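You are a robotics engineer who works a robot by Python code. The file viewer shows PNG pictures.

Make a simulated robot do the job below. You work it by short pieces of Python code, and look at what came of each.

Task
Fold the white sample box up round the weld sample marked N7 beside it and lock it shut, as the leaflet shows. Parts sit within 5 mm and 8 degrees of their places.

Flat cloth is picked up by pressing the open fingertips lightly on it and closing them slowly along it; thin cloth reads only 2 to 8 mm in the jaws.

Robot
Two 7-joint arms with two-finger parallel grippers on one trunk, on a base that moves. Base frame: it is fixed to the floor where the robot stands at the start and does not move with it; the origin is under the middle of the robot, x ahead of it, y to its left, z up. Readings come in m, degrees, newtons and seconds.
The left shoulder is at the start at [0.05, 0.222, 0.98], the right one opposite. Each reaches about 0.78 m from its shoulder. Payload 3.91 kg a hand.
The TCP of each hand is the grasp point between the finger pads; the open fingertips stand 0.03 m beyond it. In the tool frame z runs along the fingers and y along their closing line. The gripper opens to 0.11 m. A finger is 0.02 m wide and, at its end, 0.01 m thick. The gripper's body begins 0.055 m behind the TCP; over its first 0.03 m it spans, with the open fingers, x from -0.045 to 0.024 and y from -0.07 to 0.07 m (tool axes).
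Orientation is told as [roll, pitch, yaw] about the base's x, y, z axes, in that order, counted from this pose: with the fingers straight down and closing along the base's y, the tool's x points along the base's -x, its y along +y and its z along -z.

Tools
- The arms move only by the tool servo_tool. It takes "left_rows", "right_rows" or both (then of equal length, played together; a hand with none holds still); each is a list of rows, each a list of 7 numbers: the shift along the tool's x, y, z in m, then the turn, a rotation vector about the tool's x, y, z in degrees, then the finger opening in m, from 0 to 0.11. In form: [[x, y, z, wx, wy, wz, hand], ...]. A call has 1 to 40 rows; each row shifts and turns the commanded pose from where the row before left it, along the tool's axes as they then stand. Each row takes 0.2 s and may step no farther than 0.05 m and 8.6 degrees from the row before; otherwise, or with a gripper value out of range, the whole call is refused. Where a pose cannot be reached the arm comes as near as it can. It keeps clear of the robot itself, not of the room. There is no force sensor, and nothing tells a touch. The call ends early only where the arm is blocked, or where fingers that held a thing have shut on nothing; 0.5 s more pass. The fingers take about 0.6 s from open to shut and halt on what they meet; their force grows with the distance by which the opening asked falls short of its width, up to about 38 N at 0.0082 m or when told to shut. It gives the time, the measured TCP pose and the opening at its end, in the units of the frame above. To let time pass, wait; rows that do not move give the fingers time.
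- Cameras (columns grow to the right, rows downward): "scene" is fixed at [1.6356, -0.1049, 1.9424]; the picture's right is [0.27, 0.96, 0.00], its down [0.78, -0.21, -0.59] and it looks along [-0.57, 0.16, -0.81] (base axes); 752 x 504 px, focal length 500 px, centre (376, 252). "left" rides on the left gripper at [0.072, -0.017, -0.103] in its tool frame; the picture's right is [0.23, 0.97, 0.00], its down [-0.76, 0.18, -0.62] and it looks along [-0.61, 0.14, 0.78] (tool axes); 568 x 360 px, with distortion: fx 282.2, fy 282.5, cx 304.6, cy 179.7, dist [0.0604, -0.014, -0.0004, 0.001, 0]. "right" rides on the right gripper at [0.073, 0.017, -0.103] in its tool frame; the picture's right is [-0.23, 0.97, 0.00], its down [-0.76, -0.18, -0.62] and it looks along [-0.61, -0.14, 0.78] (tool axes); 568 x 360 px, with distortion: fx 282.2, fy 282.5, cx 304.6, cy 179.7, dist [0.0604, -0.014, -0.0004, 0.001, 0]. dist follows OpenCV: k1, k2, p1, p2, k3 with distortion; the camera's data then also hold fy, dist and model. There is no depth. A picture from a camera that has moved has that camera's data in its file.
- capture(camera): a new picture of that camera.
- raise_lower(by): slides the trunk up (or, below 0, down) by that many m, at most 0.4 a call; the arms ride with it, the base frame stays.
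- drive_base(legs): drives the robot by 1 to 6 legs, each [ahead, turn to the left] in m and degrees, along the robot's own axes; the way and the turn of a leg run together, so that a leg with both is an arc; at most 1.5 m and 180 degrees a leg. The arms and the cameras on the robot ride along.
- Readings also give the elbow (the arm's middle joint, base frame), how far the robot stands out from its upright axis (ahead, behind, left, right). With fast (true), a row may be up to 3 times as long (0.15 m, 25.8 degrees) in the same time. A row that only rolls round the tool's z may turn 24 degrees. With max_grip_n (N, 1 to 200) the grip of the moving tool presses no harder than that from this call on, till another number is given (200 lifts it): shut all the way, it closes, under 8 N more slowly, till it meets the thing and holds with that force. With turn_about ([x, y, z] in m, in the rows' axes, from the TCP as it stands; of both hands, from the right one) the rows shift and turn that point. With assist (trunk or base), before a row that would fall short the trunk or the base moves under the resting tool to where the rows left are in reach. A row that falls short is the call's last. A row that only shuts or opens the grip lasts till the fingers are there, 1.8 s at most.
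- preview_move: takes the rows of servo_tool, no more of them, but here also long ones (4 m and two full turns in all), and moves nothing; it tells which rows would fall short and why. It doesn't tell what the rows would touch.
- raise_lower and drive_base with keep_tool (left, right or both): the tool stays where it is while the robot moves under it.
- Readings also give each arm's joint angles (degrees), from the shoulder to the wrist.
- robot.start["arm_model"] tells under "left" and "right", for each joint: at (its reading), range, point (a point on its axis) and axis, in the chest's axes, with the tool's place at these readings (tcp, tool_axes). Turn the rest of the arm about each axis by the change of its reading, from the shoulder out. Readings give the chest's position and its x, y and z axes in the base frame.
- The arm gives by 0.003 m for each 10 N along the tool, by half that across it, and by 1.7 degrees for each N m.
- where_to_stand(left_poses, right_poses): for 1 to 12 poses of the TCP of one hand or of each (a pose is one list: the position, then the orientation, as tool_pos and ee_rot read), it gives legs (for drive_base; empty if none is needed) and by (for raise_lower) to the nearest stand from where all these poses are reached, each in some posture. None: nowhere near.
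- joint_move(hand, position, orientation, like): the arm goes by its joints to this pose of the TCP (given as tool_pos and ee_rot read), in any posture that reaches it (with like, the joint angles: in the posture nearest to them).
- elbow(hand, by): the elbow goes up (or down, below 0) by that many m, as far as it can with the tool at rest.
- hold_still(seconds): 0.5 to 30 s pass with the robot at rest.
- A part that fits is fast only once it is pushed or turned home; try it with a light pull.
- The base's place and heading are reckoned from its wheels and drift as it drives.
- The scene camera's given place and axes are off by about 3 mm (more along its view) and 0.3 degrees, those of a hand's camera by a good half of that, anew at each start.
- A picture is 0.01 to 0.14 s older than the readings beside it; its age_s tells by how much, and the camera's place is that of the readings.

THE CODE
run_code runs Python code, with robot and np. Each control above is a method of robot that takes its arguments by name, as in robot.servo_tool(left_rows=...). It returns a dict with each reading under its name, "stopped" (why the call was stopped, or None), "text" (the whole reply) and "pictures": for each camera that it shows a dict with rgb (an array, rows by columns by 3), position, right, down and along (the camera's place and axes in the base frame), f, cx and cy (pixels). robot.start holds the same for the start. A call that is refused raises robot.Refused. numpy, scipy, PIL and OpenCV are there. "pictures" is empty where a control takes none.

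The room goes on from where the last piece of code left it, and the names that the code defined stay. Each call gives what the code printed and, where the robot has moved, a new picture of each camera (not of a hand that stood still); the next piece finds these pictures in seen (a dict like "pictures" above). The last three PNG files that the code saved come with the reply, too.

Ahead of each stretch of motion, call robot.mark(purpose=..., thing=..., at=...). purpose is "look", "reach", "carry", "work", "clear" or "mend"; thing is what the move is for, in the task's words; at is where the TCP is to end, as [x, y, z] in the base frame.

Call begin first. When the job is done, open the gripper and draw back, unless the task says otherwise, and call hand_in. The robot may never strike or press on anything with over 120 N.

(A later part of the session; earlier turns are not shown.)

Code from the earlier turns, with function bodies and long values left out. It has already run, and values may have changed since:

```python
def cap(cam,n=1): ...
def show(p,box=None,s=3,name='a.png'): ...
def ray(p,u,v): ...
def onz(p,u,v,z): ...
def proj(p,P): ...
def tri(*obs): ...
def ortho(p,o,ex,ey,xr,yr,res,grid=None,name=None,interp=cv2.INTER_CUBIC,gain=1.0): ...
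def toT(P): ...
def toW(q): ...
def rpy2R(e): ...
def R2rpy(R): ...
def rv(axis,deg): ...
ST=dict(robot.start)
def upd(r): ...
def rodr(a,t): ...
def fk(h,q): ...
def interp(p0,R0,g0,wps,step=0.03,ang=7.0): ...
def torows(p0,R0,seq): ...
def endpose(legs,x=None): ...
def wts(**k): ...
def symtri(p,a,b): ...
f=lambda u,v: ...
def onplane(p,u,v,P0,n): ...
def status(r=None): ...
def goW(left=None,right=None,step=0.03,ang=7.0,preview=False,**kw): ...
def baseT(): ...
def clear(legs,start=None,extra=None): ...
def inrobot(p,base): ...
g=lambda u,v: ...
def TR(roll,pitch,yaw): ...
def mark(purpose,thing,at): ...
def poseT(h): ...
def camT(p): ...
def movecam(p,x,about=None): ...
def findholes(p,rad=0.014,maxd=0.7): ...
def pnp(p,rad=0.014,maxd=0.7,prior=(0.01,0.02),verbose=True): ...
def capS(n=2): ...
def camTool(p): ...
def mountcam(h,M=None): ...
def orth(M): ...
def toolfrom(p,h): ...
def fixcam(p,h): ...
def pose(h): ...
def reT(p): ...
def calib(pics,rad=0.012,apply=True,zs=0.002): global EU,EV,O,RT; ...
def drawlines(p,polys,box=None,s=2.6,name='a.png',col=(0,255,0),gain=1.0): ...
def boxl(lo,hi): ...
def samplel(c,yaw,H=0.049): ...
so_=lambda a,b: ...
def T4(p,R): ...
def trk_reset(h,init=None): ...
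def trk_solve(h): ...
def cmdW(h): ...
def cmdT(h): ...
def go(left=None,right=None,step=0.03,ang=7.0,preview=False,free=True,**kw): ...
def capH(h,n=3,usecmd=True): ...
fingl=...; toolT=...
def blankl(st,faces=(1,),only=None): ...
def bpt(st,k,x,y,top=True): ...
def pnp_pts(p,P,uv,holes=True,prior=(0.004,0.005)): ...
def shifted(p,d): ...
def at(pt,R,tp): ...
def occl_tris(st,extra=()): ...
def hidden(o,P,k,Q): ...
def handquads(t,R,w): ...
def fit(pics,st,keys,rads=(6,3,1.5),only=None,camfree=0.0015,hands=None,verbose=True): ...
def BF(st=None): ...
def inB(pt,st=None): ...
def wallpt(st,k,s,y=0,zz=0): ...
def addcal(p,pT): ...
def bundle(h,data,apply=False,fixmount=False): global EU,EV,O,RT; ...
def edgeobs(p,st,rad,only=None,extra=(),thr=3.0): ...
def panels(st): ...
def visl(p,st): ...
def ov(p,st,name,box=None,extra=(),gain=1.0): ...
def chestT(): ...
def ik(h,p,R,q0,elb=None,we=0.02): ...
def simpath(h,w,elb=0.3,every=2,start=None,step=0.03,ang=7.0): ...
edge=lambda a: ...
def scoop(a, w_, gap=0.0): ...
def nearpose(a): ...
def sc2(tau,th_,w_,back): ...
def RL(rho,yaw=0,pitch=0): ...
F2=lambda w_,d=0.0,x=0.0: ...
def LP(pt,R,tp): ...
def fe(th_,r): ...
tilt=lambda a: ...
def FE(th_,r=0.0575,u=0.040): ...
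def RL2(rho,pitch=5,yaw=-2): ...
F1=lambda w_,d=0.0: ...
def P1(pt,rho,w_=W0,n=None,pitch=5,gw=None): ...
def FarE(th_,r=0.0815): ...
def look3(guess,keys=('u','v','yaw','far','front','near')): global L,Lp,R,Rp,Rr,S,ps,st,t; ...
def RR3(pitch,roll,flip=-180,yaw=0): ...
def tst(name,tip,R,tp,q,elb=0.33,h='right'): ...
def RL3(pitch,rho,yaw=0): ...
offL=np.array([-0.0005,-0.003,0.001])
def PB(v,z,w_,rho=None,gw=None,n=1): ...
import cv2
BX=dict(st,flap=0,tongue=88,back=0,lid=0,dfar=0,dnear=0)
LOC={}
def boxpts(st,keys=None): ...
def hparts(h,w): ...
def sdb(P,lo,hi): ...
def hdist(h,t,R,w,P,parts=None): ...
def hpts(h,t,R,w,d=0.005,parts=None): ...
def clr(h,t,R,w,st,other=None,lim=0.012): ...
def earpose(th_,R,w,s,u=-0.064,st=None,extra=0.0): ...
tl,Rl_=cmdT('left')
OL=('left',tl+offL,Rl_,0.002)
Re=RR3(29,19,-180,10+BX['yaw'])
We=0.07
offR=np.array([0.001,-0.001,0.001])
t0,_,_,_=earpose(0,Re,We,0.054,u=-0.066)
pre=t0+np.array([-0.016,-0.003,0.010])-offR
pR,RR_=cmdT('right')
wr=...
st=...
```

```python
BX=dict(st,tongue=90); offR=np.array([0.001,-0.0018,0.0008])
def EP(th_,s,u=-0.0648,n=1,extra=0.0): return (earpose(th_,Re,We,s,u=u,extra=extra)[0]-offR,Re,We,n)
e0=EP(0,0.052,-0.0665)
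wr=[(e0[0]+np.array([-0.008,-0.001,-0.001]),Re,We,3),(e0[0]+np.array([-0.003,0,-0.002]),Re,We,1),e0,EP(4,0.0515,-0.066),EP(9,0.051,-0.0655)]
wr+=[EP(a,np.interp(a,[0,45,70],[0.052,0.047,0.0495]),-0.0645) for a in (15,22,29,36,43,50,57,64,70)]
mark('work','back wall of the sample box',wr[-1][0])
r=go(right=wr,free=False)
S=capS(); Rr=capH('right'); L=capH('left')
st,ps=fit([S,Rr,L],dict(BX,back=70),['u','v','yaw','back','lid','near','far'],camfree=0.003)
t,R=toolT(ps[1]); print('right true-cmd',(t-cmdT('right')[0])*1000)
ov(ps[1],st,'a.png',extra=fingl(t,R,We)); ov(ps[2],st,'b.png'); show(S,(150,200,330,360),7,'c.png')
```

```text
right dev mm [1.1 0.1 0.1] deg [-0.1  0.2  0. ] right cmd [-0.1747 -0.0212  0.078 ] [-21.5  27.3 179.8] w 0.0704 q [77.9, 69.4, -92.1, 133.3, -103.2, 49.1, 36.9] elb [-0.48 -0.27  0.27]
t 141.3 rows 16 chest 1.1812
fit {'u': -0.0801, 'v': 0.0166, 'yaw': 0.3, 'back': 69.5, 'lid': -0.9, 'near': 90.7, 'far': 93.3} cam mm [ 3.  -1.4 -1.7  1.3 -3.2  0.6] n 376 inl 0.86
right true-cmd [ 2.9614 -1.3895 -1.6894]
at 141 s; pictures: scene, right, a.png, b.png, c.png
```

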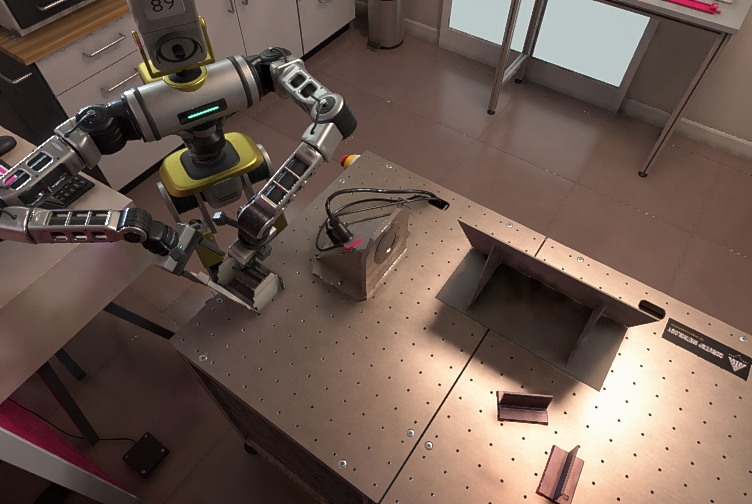

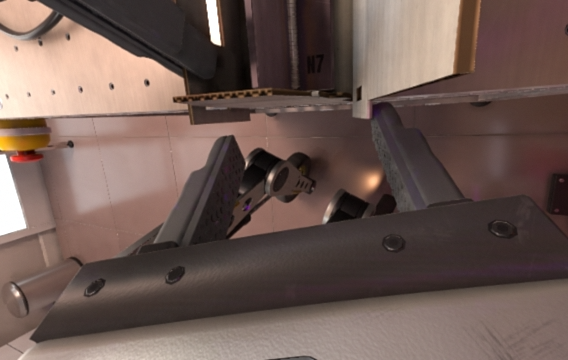

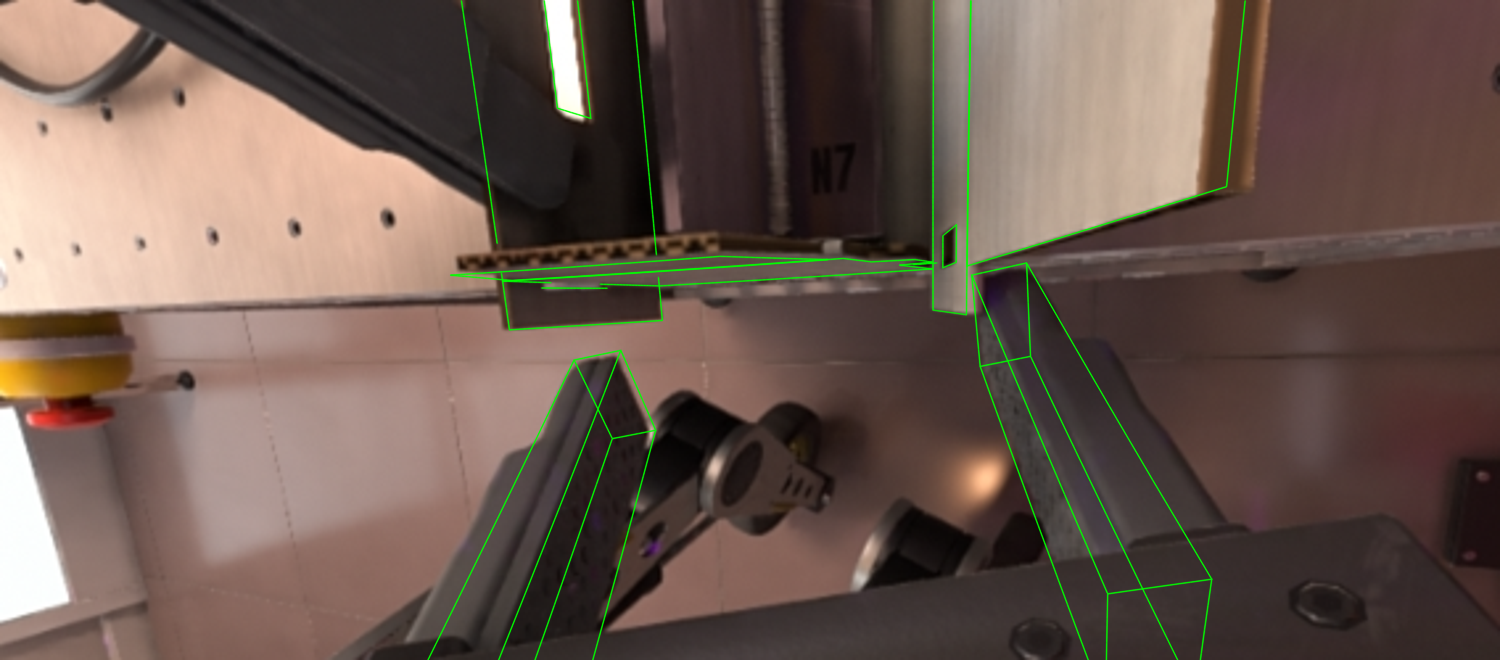

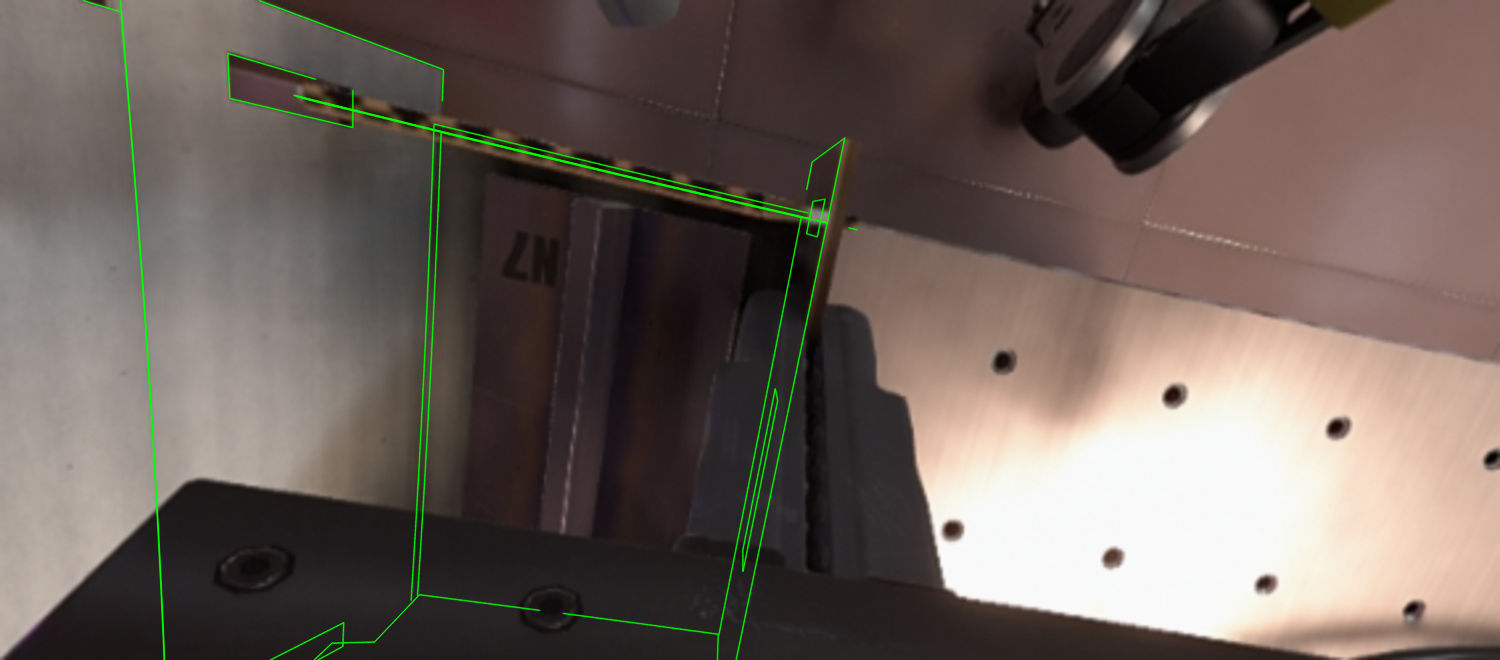

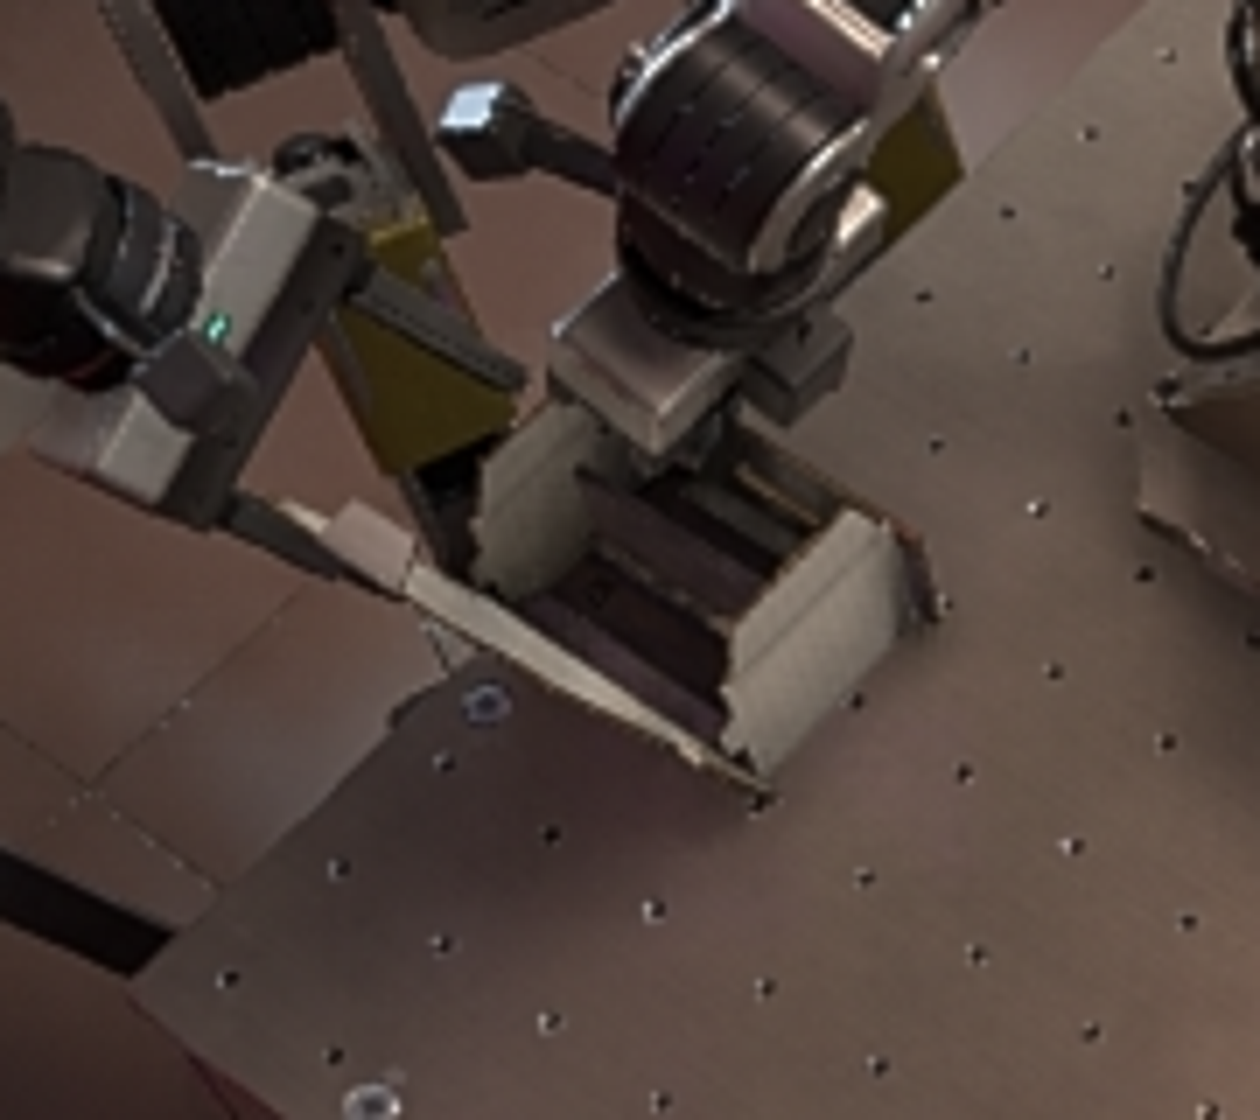

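```python
BX=dict(st,near=91.5,far=92); t,R=toolT(ps[1]); offR=t-cmdT('right')[0]; offR[2]=-0.0005
tl,Rl_=toolT(ps[2]); OL=('left',tl,Rl_,0.002)
print('left vs box',clr('left',tl,Rl_,0.002,dict(BX,back=90.5),None,0.02))
wr=[EP(75,0.0503,-0.0645),EP(79,0.051,-0.0645),EP(83,0.052,-0.0645),EP(86,0.0525,-0.0645),EP(89,0.053,-0.0645),EP(90,0.053,-0.0645,extra=0.002),EP(90,0.053,-0.0645,extra=0.004)]
print('right',clr('right',wr[-1][0]+offR,Re,We,dict(BX,back=90),OL))
mark('work','back wall onto the side-wall tabs',wr[-1][0])
r=go(right=wr,free=False)
S=capS(); Rr=capH('right',usecmd=False); L=capH('left',usecmd=False)
st,ps=fit([S,Rr,L],dict(BX,back=89,v=BX['v']+0.0015),['u','v','yaw','back','lid','near','far','front'],camfree=0.003)
show(Rr,None,2.5,'a.png'); show(L,None,2.5,'b.png'); show(S,(150,200,330,360),7,'c.png')
```

```text
left vs box {'f+:near': 12.9, 'f-:near': 12.7, 'f+:dnear': 16.9, 'f-:dnear': 16.1, 'f+:front': -0.7, 'f-:front': -1.0, 'body:lid': 12.8, 'body:flap': 12.8, 'body:tongue': 3.5}
right {'f+:near': 4.4, 'f+:dnear': 7.5, 'f+:back': -3.0, 'f+:lid': 5.4, 'other': 31.0}
right dev mm [ 0.8 -2.8 -1.5] deg [-0.4  0.3 -0.5] right cmd [-0.1748 -0.001   0.0864] [-21.5  27.3 179.8] w 0.071 q [78.4, 66.7, -91.2, 135.7, -106.3, 51.6, 43.5] elb [-0.47 -0.26  0.27]
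t 142.9 rows 7 chest 1.1812
fit {'u': -0.0805, 'v': 0.0171, 'yaw': -0.5, 'back': 89.4, 'lid': 0.5, 'near': 88.4, 'far': 93.4, 'front': 88.3} cam mm [ 1.9  0.   0.6  0.8 -1.1  0.7] n 442 inl 0.77
at 143 s; pictures: scene, right, a.png, b.png, c.png
```

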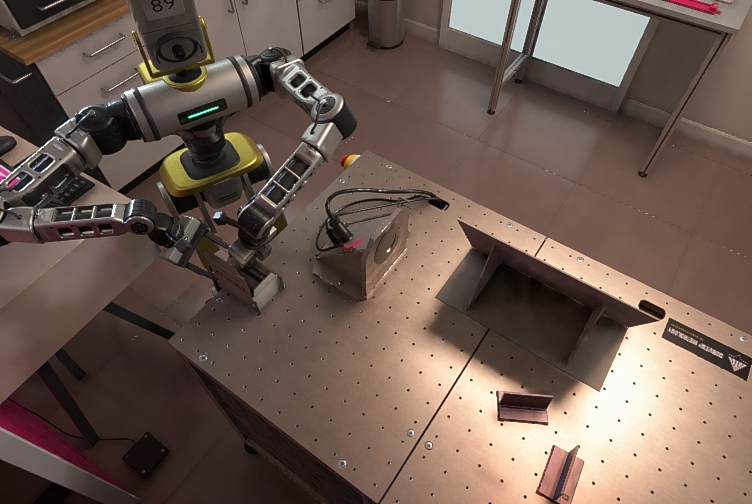

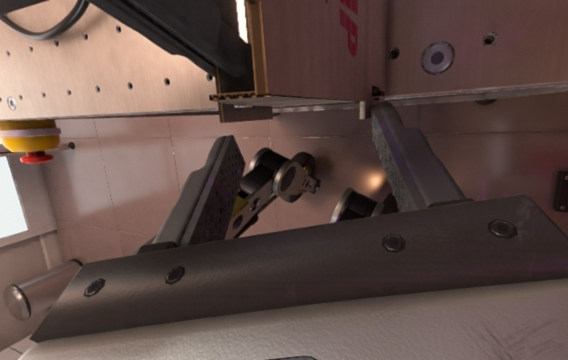

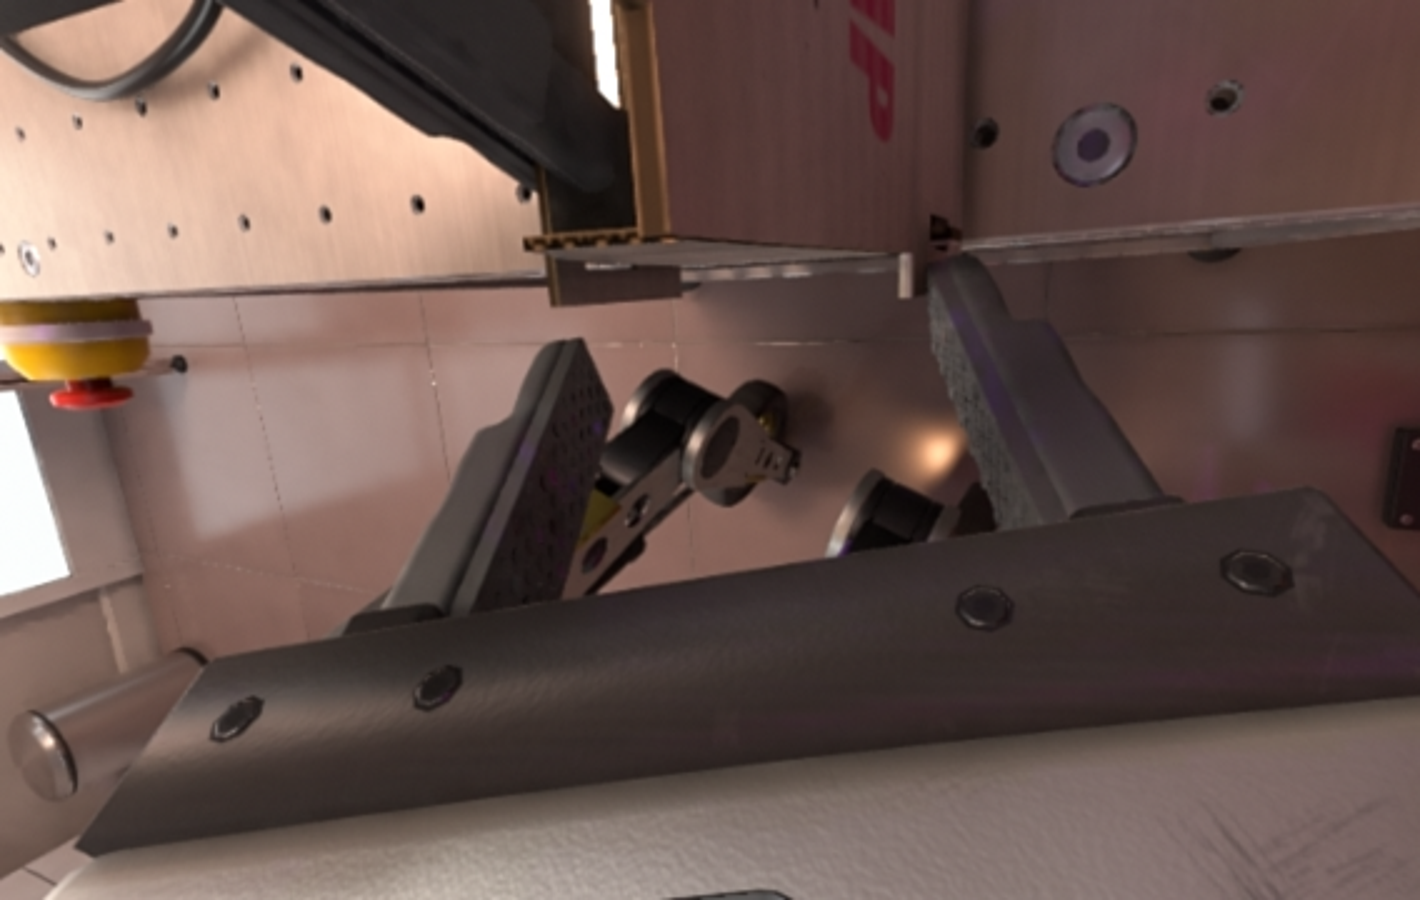

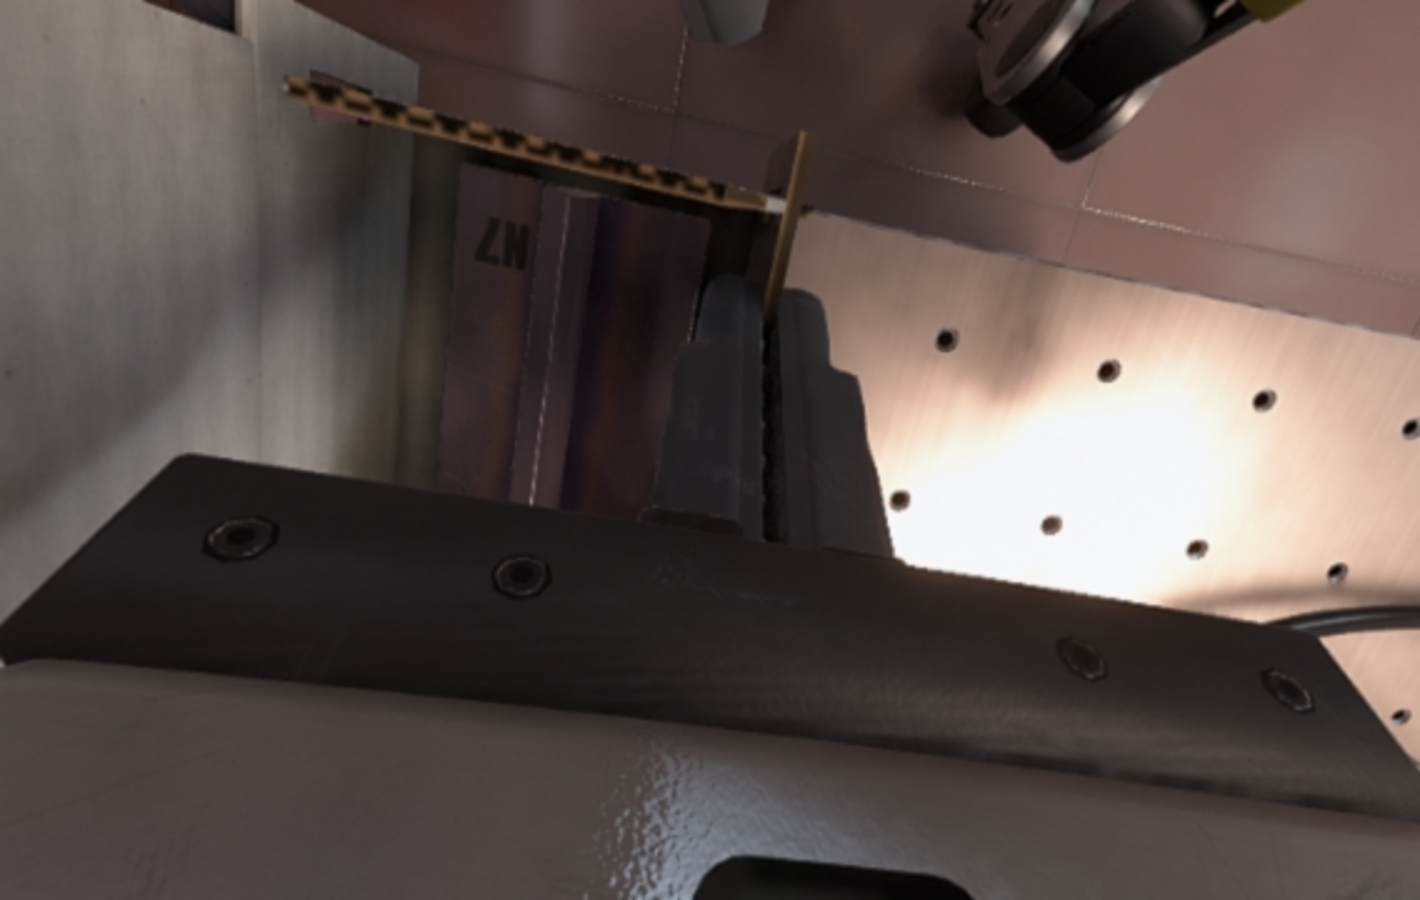

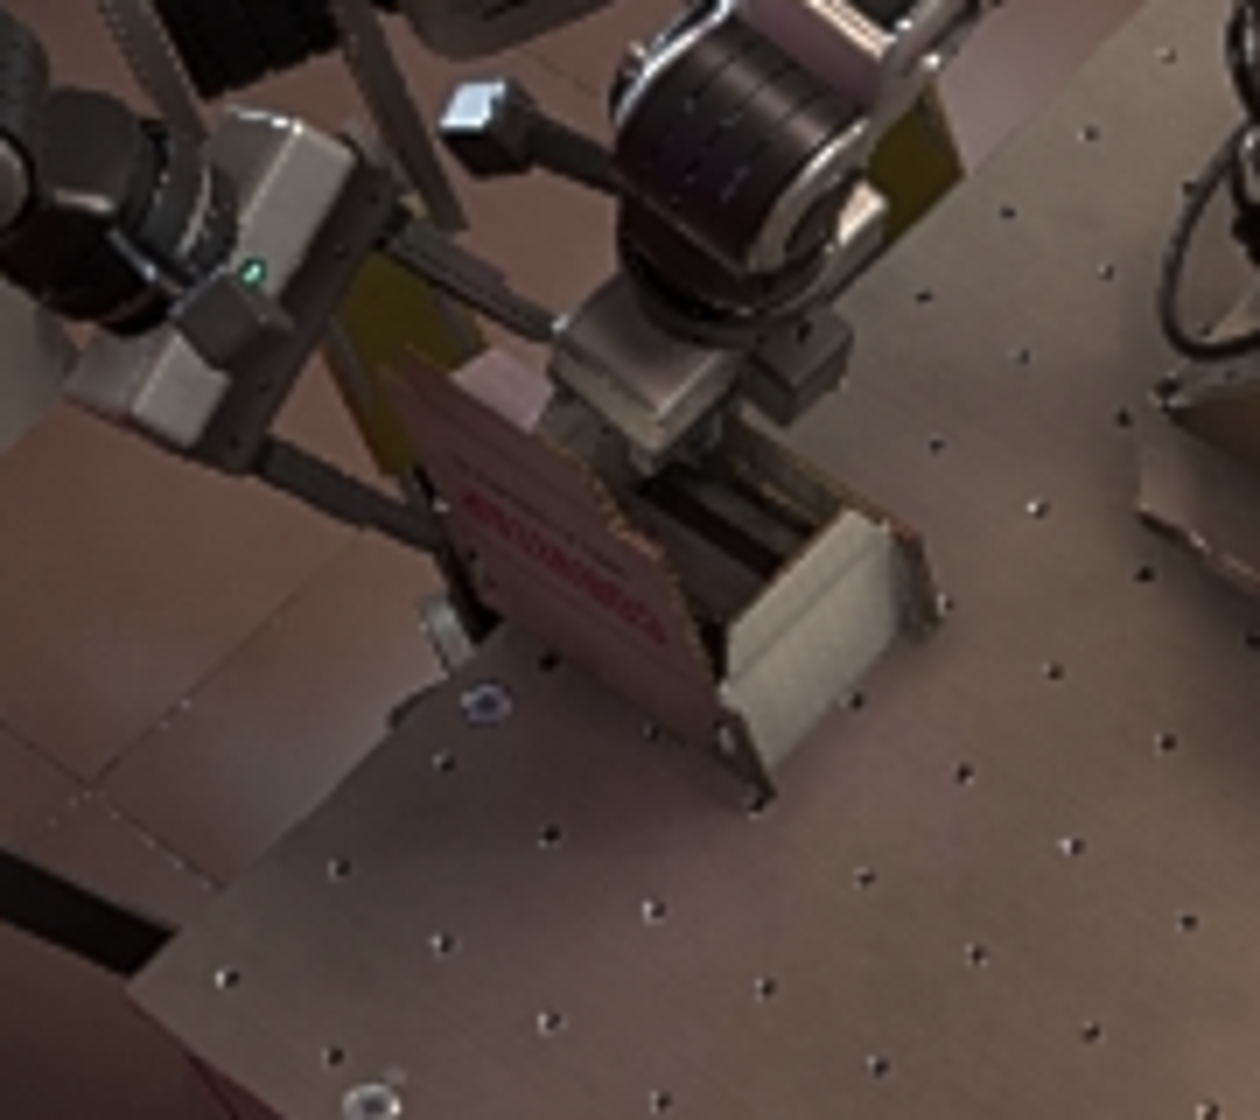

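```python
wr=[EP(90,0.053,-0.0645,extra=0.006,n=2),EP(90,0.053,-0.0645,extra=0.006),EP(90,0.054,-0.066,extra=-0.007,n=3)]
mark('work','back wall: press home and check that it holds',wr[-1][0])
r=go(right=wr,free=False)
S=capS(); Rr=capH('right'); L=capH('left')
st,ps=fit([S,Rr,L],dict(BX,back=90),['u','v','yaw','back','lid','flap','tongue','near','far','front'],camfree=0.003)
ov(ps[1],st,'a.png'); ov(ps[2],st,'b.png',extra=samplel(inB([0,0,0.0025],st),st['yaw'])); ov(S,st,'c.png',box=(180,230,310,330))
```

```text
right dev mm [-0.4  1.   0.5] deg [0.1 0.  0.1] right cmd [-0.1763 -0.012   0.0874] [-21.5  27.3 179.8] w 0.0703 q [78.3, 68.9, -90.7, 135.3, -103.7, 50.7, 39.6] elb [-0.47 -0.26  0.27]
t 144.4 rows 6 chest 1.1812
fit {'u': -0.0798, 'v': 0.0162, 'yaw': -0.0, 'back': 90.0, 'lid': 2.5, 'flap': -5.6, 'tongue': 70.9, 'near': 91.6, 'far': 94.0, 'front': 91.0} cam mm [ 2.7 -1.4 -0.   2.1 -1.4  0.7] n 449 inl 0.81
at 144 s; pictures: scene, right, a.png, b.png, c.png
```

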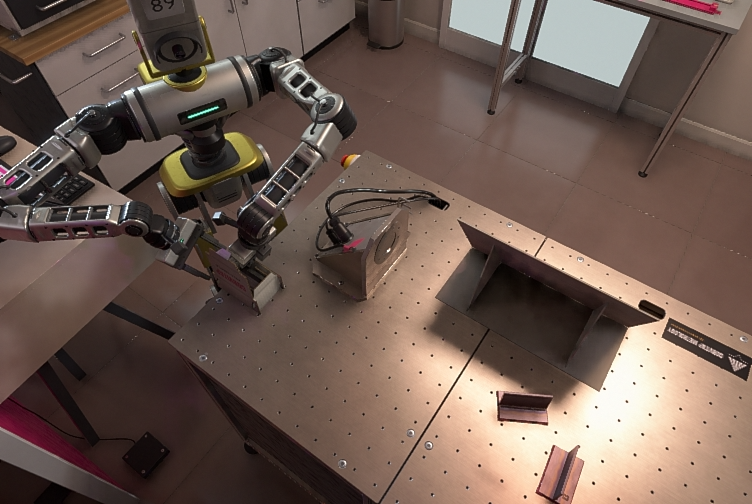

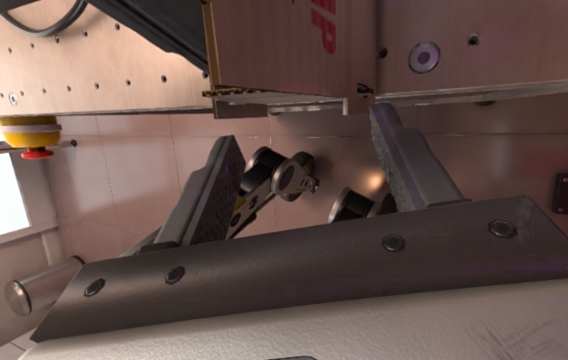

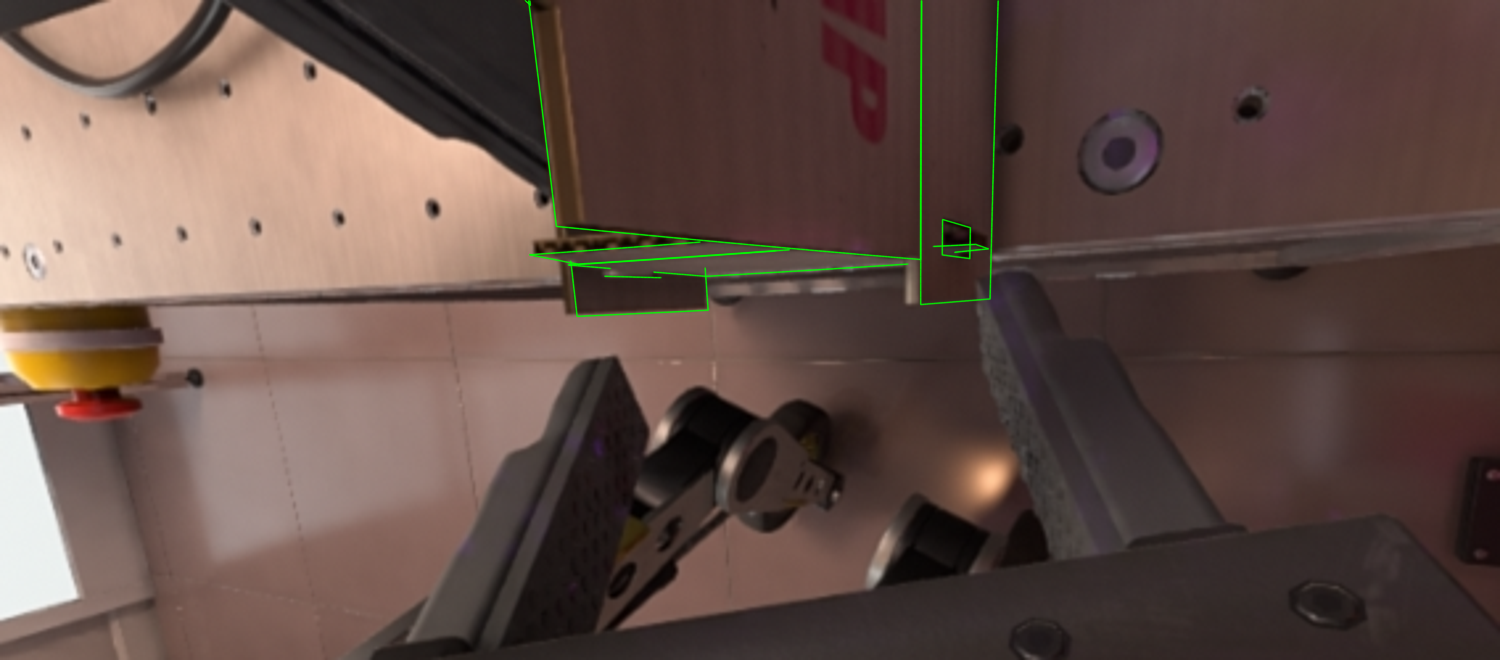

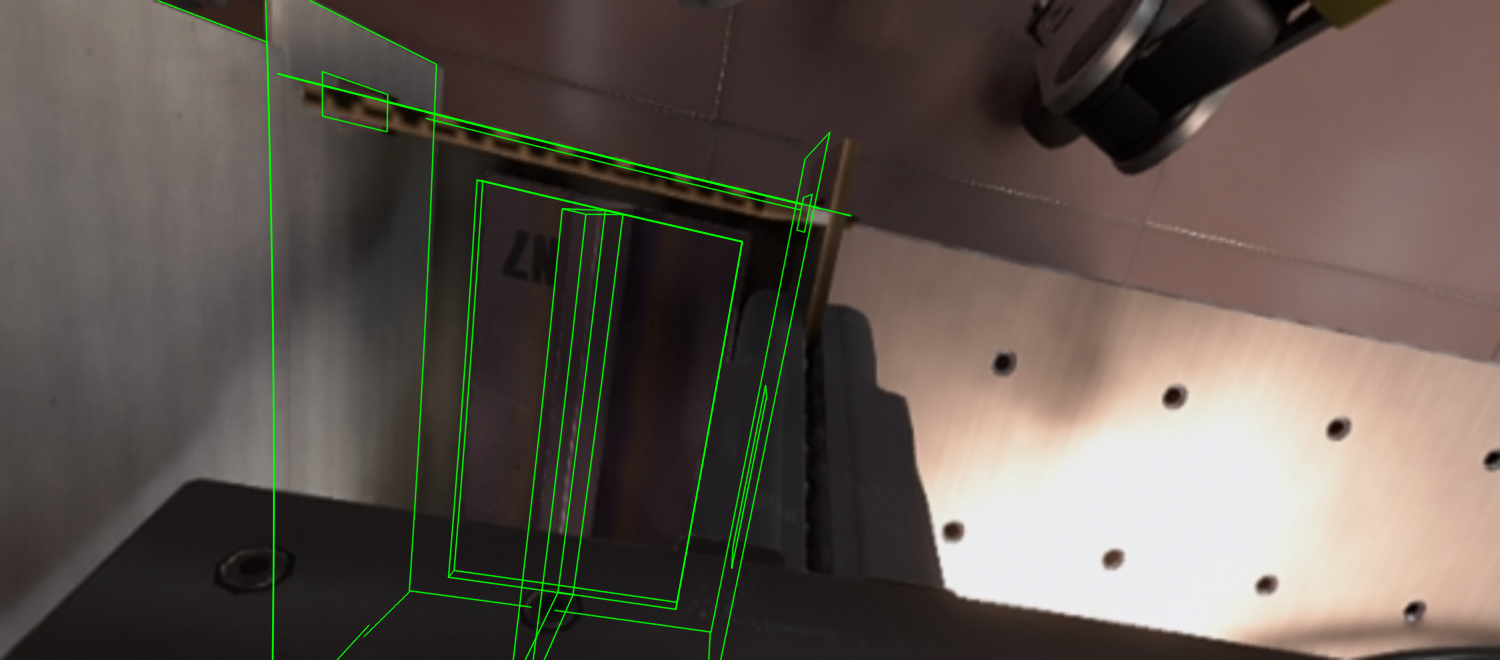

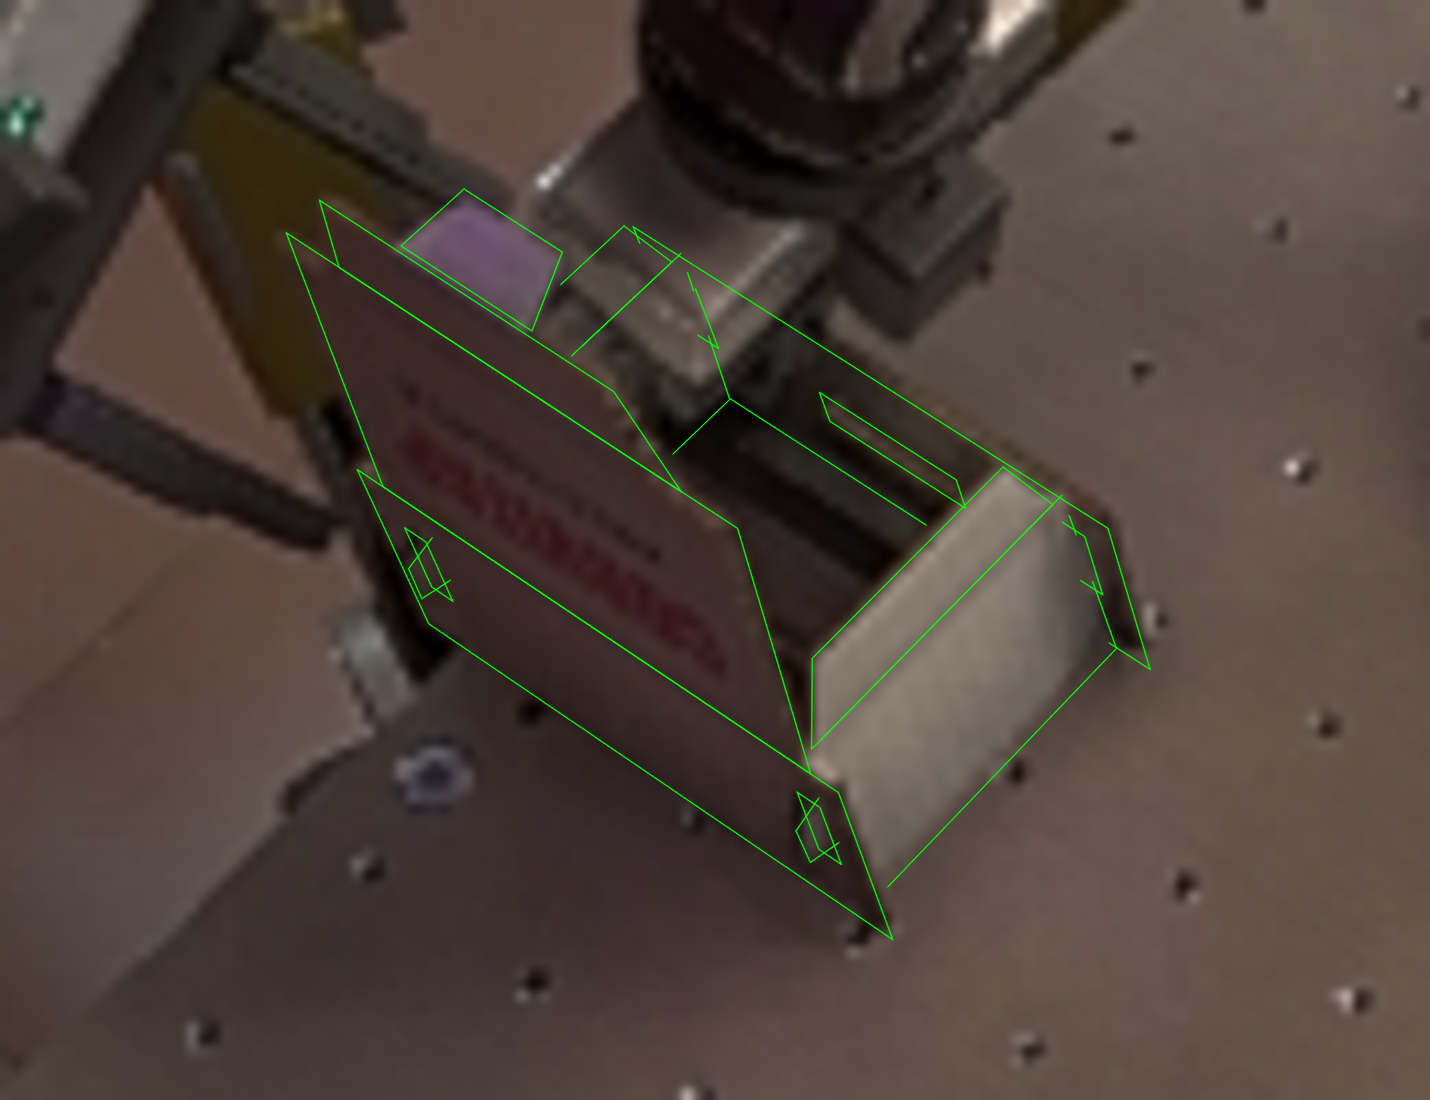

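```python
BX=dict(st,u=-0.081,v=0.0166,yaw=0.0,back=90,lid=0.5,flap=0,tongue=88,near=91.6,far=92,front=90)
sh=np.array([0.018,-0.024,0]); B2=dict(BX,u=BX['u']+sh[0],v=BX['v']+sh[1])
def touch(h,R,w,st,k,s,y,tp,parts=('f+','f-'),extra=0.0):
    P=boxpts(st,[k])[k]; lo=-0.03
    def d(m): return min(hdist(h,at(wallpt(st,k,s,y,m),R,tp),R,w,P,parts).values())
    for _ in range(40):
        e=d(lo)
        if e<0.0001: break
        lo+=e*0.9
    t=at(wallpt(st,k,s,y,lo),R,tp); Q=(P-t)@R
    i=np.argmin(np.min([sdb(Q,*b) for p in parts for b in hparts(h,w)[p]],0))
    return at(wallpt(st,k,s,y,lo+extra),R,tp),LOC[k][i],Q[i]
def dust(h,R,de,st,extra=0.0,v=0.004):
    k='dnear' if h=='right' else 'dfar'; s2=dict(st,dnear=de,dfar=de)
    s=np.interp(de,[0,35,75,110],[0.018,0.019,0.031,0.030])
    return touch(h,R,0.0,s2,k,s,-v if h=='right' else v,[0.01,0,0.03],extra=extra)+(s2,)
for (a,b) in (((28,-22,5),(24,25,-8)),((26,-20,10),(20,25,-15))):
    Ra=RR3(a[0],a[1],-180,a[2]); Rb=RL3(*b); print(a,b)
    qr=np.array(ST['right_joint angles']); ql=np.array(ST['left_joint angles'])
    for de in (0,35,55,75,90,108):
        tr,c1,q1,s2=dust('right',Ra,de,B2); tl,c2,q2,_=dust('left',Rb,de,B2)
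        print(de,'R',(c1*1000).round()[:2],(q1*1000).round(),clr('right',tr,Ra,0,s2,('left',tl,Rb,0),0.015))
        print('   L',(c2*1000).round()[:2],(q2*1000).round(),clr('left',tl,Rb,0,s2,None,0.015))
        if de in (0,108): qr=tst('     r',tr,Ra,[0,0,0],qr,0.28); ql=tst('     l',tl,Rb,[0,0,0],ql,0.33,'left')
```

```text
(28, -22, 5) (24, 25, -8)
0 R [22.  4.] [10.  9. 29.] {'f-:near': 13.0, 'f+:dnear': 0.0, 'f-:dnear': 0.2, 'other': 77.0}
   L [22. -4.] [10. -9. 30.] {'f+:far': 13.4, 'f+:dfar': 1.0, 'f-:dfar': 0.1}
     r [  86.   38.  -98.  137. -133.   96.   66.] err 0.000 elb [-0.32 -0.22  0.28] wr [-0.24  0.06  0.25] d 0.251
     l [  95.   -1. -118.   41.  -29.   75. -142.] err 0.000 elb [-0.05  0.3   0.32] wr [0.11 0.07 0.26] d 0.562
35 R [ 16. -12.] [10. -9. 30.] {'f+:near': 10.2, 'f-:near': 7.3, 'f+:dnear': 1.6, 'f-:dnear': 0.0, 'other': 55.0}
   L [16. 10.] [10.  7. 30.] {'f+:far': 7.6, 'f-:far': 10.8, 'f+:dfar': 0.0, 'f-:dfar': 1.2}
55 R [ 22. -12.] [ 9. -9. 30.] {'f+:near': 7.9, 'f-:near': 4.4, 'f+:dnear': 2.4, 'f-:dnear': 0.1, 'other': 36.0}
   L [22. 12.] [10.  9. 30.] {'f+:far': 5.4, 'f-:far': 9.3, 'f+:dfar': 0.1, 'f-:dfar': 2.7}
75 R [12. -8.] [-9. -9. 30.] {'f+:near': 11.7, 'f-:near': 9.2, 'f+:dnear': 2.8, 'f-:dnear': 0.0, 'body:flap': 14.7, 'other': 18.0}
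   L [14.  8.] [-6. 10. 30.] {'f+:far': 8.7, 'f-:far': 11.7, 'f+:dfar': 0.0, 'f-:dfar': 2.9, 'body:flap': 14.4}
90 R [14. -8.] [-9. -9. 30.] {'f+:near': 12.5, 'f-:near': 10.0, 'f+:dnear': 2.9, 'f-:dnear': 0.0, 'body:lid': 15.0, 'body:flap': 11.9, 'other': 12.0}
   L [12.  6.] [-10.   9.  30.] {'f+:far': 9.6, 'f-:far': 12.6, 'f+:dfar': 0.1, 'f-:dfar': 3.4, 'body:flap': 13.3}
108 R [18. -8.] [-9. -9. 30.] {'f+:near': 12.5, 'f-:near': 9.4, 'f+:dnear': 2.8, 'f-:dnear': 0.1, 'body:lid': 8.7, 'body:flap': 8.9, 'other': 6.0}
   L [16.  6.] [-10.   9.  30.] {'f+:far': 9.7, 'f-:far': 13.1, 'f+:dfar': 0.1, 'f-:dfar': 3.5, 'body:lid': 10.6, 'body:flap': 11.8}
     r [  86.   35.  -99.  129. -134.   92.   63.] err 0.000 elb [-0.31 -0.21  0.28] wr [-0.2   0.06  0.24] d 0.287
     l [  98.    2. -119.   55.  -30.   66. -137.] err 0.000 elb [-0.04  0.32  0.33] wr [0.07 0.07 0.25] d 0.537
(26, -20, 10) (20, 25, -15)
0 R [22.  4.] [10.  9. 29.] {'f-:near': 14.0, 'f+:dnear': 0.0, 'f-:dnear': 0.9, 'other': 70.0}
   L [22. -4.] [10. -9. 30.] {'f+:far': 14.3, 'f+:dfar': 2.0, 'f-:dfar': 0.1}
     r [  86.   41.  -96.  137. -131.   92.   59.] err 0.000 elb [-0.34 -0.23  0.28] wr [-0.24  0.04  0.26] d 0.251
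     l [  95.   -2. -117.   40.  -32.   76. -146.] err 0.000 elb [-0.05  0.3   0.32] wr [0.1  0.06 0.26] d 0.564
35 R [ 16. -12.] [10. -9. 30.] {'f+:near': 9.6, 'f-:near': 7.3, 'f+:dnear': 0.6, 'f-:dnear': 0.1, 'other': 46.0}
   L [14. 12.] [ 9.  9. 30.] {'f+:far': 8.1, 'f-:far': 11.2, 'f+:dfar': 0.0, 'f-:dfar': 0.5}
55 R [ 22. -12.] [10. -9. 30.] {'f+:near': 7.9, 'f-:near': 4.7, 'f+:dnear': 1.8, 'f-:dnear': 0.1, 'other': 28.0}
   L [20. 12.] [ 9. 10. 30.] {'f+:far': 5.9, 'f-:far': 10.0, 'f+:dfar': 0.1, 'f-:dfar': 2.2, 'body:flap': 14.8}
75 R [12. -8.] [ -8. -10.  30.] {'f+:near': 11.7, 'f-:near': 8.7, 'f+:dnear': 2.2, 'f-:dnear': 0.1, 'body:lid': 13.5, 'body:flap': 6.3, 'other': 10.0}
   L [12.  6.] [-7. 10. 30.] {'f+:far': 8.3, 'f-:far': 12.2, 'f+:dfar': 0.1, 'f-:dfar': 3.3, 'body:flap': 10.4}
90 R [12. -6.] [-10.  -9.  30.] {'f+:near': 12.5, 'f-:near': 9.5, 'f+:dnear': 2.6, 'f-:dnear': 0.1, 'body:lid': 9.9, 'body:flap': 3.9, 'other': 5.0}
   L [12.  4.] [-9.  9. 30.] {'f+:far': 8.9, 'f-:far': 12.7, 'f+:dfar': 0.0, 'f-:dfar': 3.5, 'body:lid': 13.0, 'body:flap': 9.2}
108 R [16. -6.] [-10.  -9.  30.] {'f+:near': 12.9, 'f-:near': 9.9, 'f+:dnear': 3.0, 'f-:dnear': 0.1, 'body:lid': 4.0, 'body:flap': 2.0, 'other': -1.0}
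   L [16.  6.] [-8. 10. 30.] {'f+:far': 9.1, 'f-:far': 13.0, 'f+:dfar': 0.1, 'f-:dfar': 3.3, 'body:lid': 7.2, 'body:flap': 7.4}
     r [  86.   38.  -97.  129. -131.   87.   57.] err 0.000 elb [-0.32 -0.22  0.28] wr [-0.2   0.04  0.25] d 0.288
     l [  98.    1. -118.   54.  -33.   67. -140.] err 0.000 elb [-0.04  0.31  0.33] wr [0.07 0.06 0.25] d 0.539
at 144 s; pictures: none, as the robot has not moved
```

```python
def dust(h,R,de,st,extra=0.0,v=0.005):
    k='dnear' if h=='right' else 'dfar'; s2=dict(st,dnear=de,dfar=de)
    s=np.interp(de,[0,35,75,110],[0.0155,0.019,0.031,0.029])
    return touch(h,R,0.0,s2,k,s,-v if h=='right' else v,[0.01,0,0.03],extra=extra)+(s2,)
Ra=RR3(29,-24,-180,3); Rb=RL3(24,38,-4)
qr=np.array(ST['right_joint angles']); ql=np.array(ST['left_joint angles'])
for de in (0,20,35,45,55,65,75,90,108):
    tr,c1,q1,s2=dust('right',Ra,de,B2); tl,c2,q2,_=dust('left',Rb,de,B2)
    print(de,'R',(c1*1000).round()[:2],(q1*1000).round(),clr('right',tr,Ra,0,s2,('left',tl,Rb,0),0.015))
    print('   L',(c2*1000).round()[:2],(q2*1000).round(),clr('left',tl,Rb,0,s2,None,0.015))
    if de in (0,108): qr=tst('     r',tr,Ra,[0,0,0],qr,0.28); ql=tst('     l',tl,Rb,[0,0,0],ql,0.33,'left')
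offR=np.array([0.0015,-0.001,0]); offL=np.array([0.0005,-0.002,0.001])
pR,RR_=cmdT('right'); pL,RL_=cmdT('left')
wlA=[(pL+sh,RL_,None,4),(pL+sh,RL_,None,1),(pL+sh,RL_,0.016,1)]
pR1=pR+np.array([-0.002,-0.018,0.008])
wrA=[(pR1,RR_,None,4),(pR1,RR_,None,2)]
preR=dust('right',Ra,0,B2)[0]+[-0.007,0,0]-offR; preL=dust('left',Rb,0,B2)[0]+[0.007,0,0]-offL
wlB=[(pL+sh+[0.012,0.006,0.028],RL3(20,8),0.016,2),(pL+sh+[0.05,0.022,0.034],RL3(22,22,-2),0.016,3),(preL+[0.0,0.042,0.006],RL3(24,34,-4),0.0,4),(preL+[0.003,0.02,0.002],Rb,0.0,2),(preL,Rb,0.0,2)]
wrB=[(pR1+[0,0.004,0.006],RR3(29,14,-180,9),0.03,3),(preR+[-0.008,-0.012,0.0],RR3(29,-14,-180,5),0.0,7),(preR,Ra,0.0,3)]
sl_=interp(pL+sh,RL_,0.016,wlB); sr_=interp(pR1,RR_,0.07,wrB)
for (a,Ra_,ga),(b,Rb_,gb) in zip(sr_,sl_):
    print(clr('right',a+offR,Ra_,ga,B2,('left',b+offL,Rb_,gb),0.012),clr('left',b+offL,Rb_,gb,B2,None,0.012))
go(left=wlA+wlB,right=wrA+wrB,preview=True)
```

```text
0 R [18.  0.] [10.  6. 30.] {'f+:near': 13.5, 'f-:near': 10.3, 'f+:dnear': 0.0, 'f-:dnear': 0.3, 'other': 79.0}
   L [18.  2.] [10. -4. 30.] {'f+:far': 8.9, 'f-:far': 14.2, 'f+:dfar': 0.5, 'f-:dfar': 0.1}
     r [  86.   35. -100.  137. -135.   99.   69.] err 0.000 elb [-0.31 -0.21  0.28] wr [-0.24  0.07  0.25] d 0.252
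     l [  96.   10. -118.   57.  -23.   58. -148.] err 0.000 elb [-0.03  0.35  0.32] wr [0.1  0.11 0.23] d 0.533
20 R [ 14. -14.] [ 10. -10.  30.] {'f+:near': 12.2, 'f-:near': 9.0, 'f+:dnear': 0.8, 'f-:dnear': 0.1, 'other': 69.0}
   L [12. 12.] [10.  9. 30.] {'f+:far': 8.8, 'f-:far': 14.2, 'f+:dfar': 0.0, 'f-:dfar': 1.7}
35 R [ 16. -12.] [10. -8. 30.] {'f+:near': 10.1, 'f-:near': 6.9, 'f+:dnear': 1.7, 'f-:dnear': 0.1, 'other': 60.0}
   L [14. 12.] [10.  9. 30.] {'f+:far': 7.8, 'f-:far': 13.1, 'f+:dfar': 0.0, 'f-:dfar': 2.8}
45 R [ 18. -14.] [  9. -10.  30.] {'f+:near': 9.0, 'f-:near': 5.6, 'f+:dnear': 2.3, 'f-:dnear': 0.1, 'other': 51.0}
   L [18. 12.] [10.  9. 30.] {'f+:far': 7.1, 'f-:far': 12.4, 'f+:dfar': 0.1, 'f-:dfar': 3.5}
55 R [ 22. -14.] [ 10. -10.  30.] {'f+:near': 8.4, 'f-:near': 4.6, 'f+:dnear': 3.1, 'f-:dnear': 0.0, 'other': 41.0}
   L [20. 12.] [ 9. 10. 30.] {'f+:far': 5.7, 'f-:far': 11.6, 'f+:dfar': 0.0, 'f-:dfar': 4.3}
65 R [ 10. -10.] [ -7. -10.  30.] {'f+:near': 8.9, 'f-:near': 5.7, 'f+:dnear': 3.3, 'f-:dnear': 0.1, 'other': 31.0}
   L [24. 12.] [ 8. 10. 30.] {'f+:far': 5.7, 'f-:far': 11.0, 'f+:dfar': 0.1, 'f-:dfar': 5.2}
75 R [ 14. -10.] [ -7. -10.  30.] {'f+:near': 11.8, 'f-:near': 9.3, 'f+:dnear': 3.0, 'f-:dnear': 0.1, 'other': 21.0}
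   L [14.  8.] [-6. 10. 30.] {'f+:far': 8.9, 'f-:far': 12.7, 'f+:dfar': 0.1, 'f-:dfar': 5.1}
90 R [14. -8.] [-9. -8. 30.] {'f+:near': 12.0, 'f-:near': 9.5, 'f+:dnear': 2.8, 'f-:dnear': 0.0, 'other': 17.0}
   L [12.  6.] [-10.   9.  30.] {'f+:far': 9.4, 'f-:far': 12.9, 'f+:dfar': 0.1, 'f-:dfar': 5.3}
108 R [16. -8.] [-10.  -8.  29.] {'f+:near': 11.9, 'f-:near': 8.8, 'f+:dnear': 2.8, 'f-:dnear': 0.0, 'body:lid': 13.7, 'other': 11.0}
   L [16.  6.] [-10.   9.  30.] {'f+:far': 7.5, 'f-:far': 13.2, 'f+:dfar': 0.1, 'f-:dfar': 5.4}
     r [  86.   32. -100.  129. -135.   95.   66.] err 0.000 elb [-0.3  -0.2   0.28] wr [-0.21  0.07  0.24] d 0.287
     l [  98.   11. -120.   68.  -23.   50. -145.] err 0.000 elb [-0.02  0.36  0.33] wr [0.07 0.11 0.22] d 0.507
{'other': 59.0} {'f+:front': 8.1, 'f-:front': 4.1, 'body:tongue': 8.0}
{'other': 65.0} {'f+:front': 11.5, 'f-:front': 10.3}
{'other': 77.0} {}
{'other': 89.0} {}
{'other': 100.0} {}
{'other': 112.0} {}
{'other': 116.0} {'f-:dfar': 8.6}
{'other': 122.0} {'f-:dfar': 8.5}
{'other': 131.0} {}
{'other': 120.0} {'f+:dfar': 10.0, 'f-:dfar': 8.5, 'f+:front': 11.2}
{'f+:dnear': 11.8, 'other': 111.0} {'f+:dfar': 10.2, 'f-:dfar': 9.9}
{'f+:dnear': 9.3, 'f-:dnear': 9.8, 'other': 100.0} {'f+:dfar': 8.7, 'f-:dfar': 8.4}
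{'f+:dnear': 6.8, 'f-:dnear': 7.1, 'other': 93.0} {'f+:far': 11.8, 'f+:dfar': 7.2, 'f-:dfar': 6.9}
19 every row is in reach
at 144 s; pictures: scene
```

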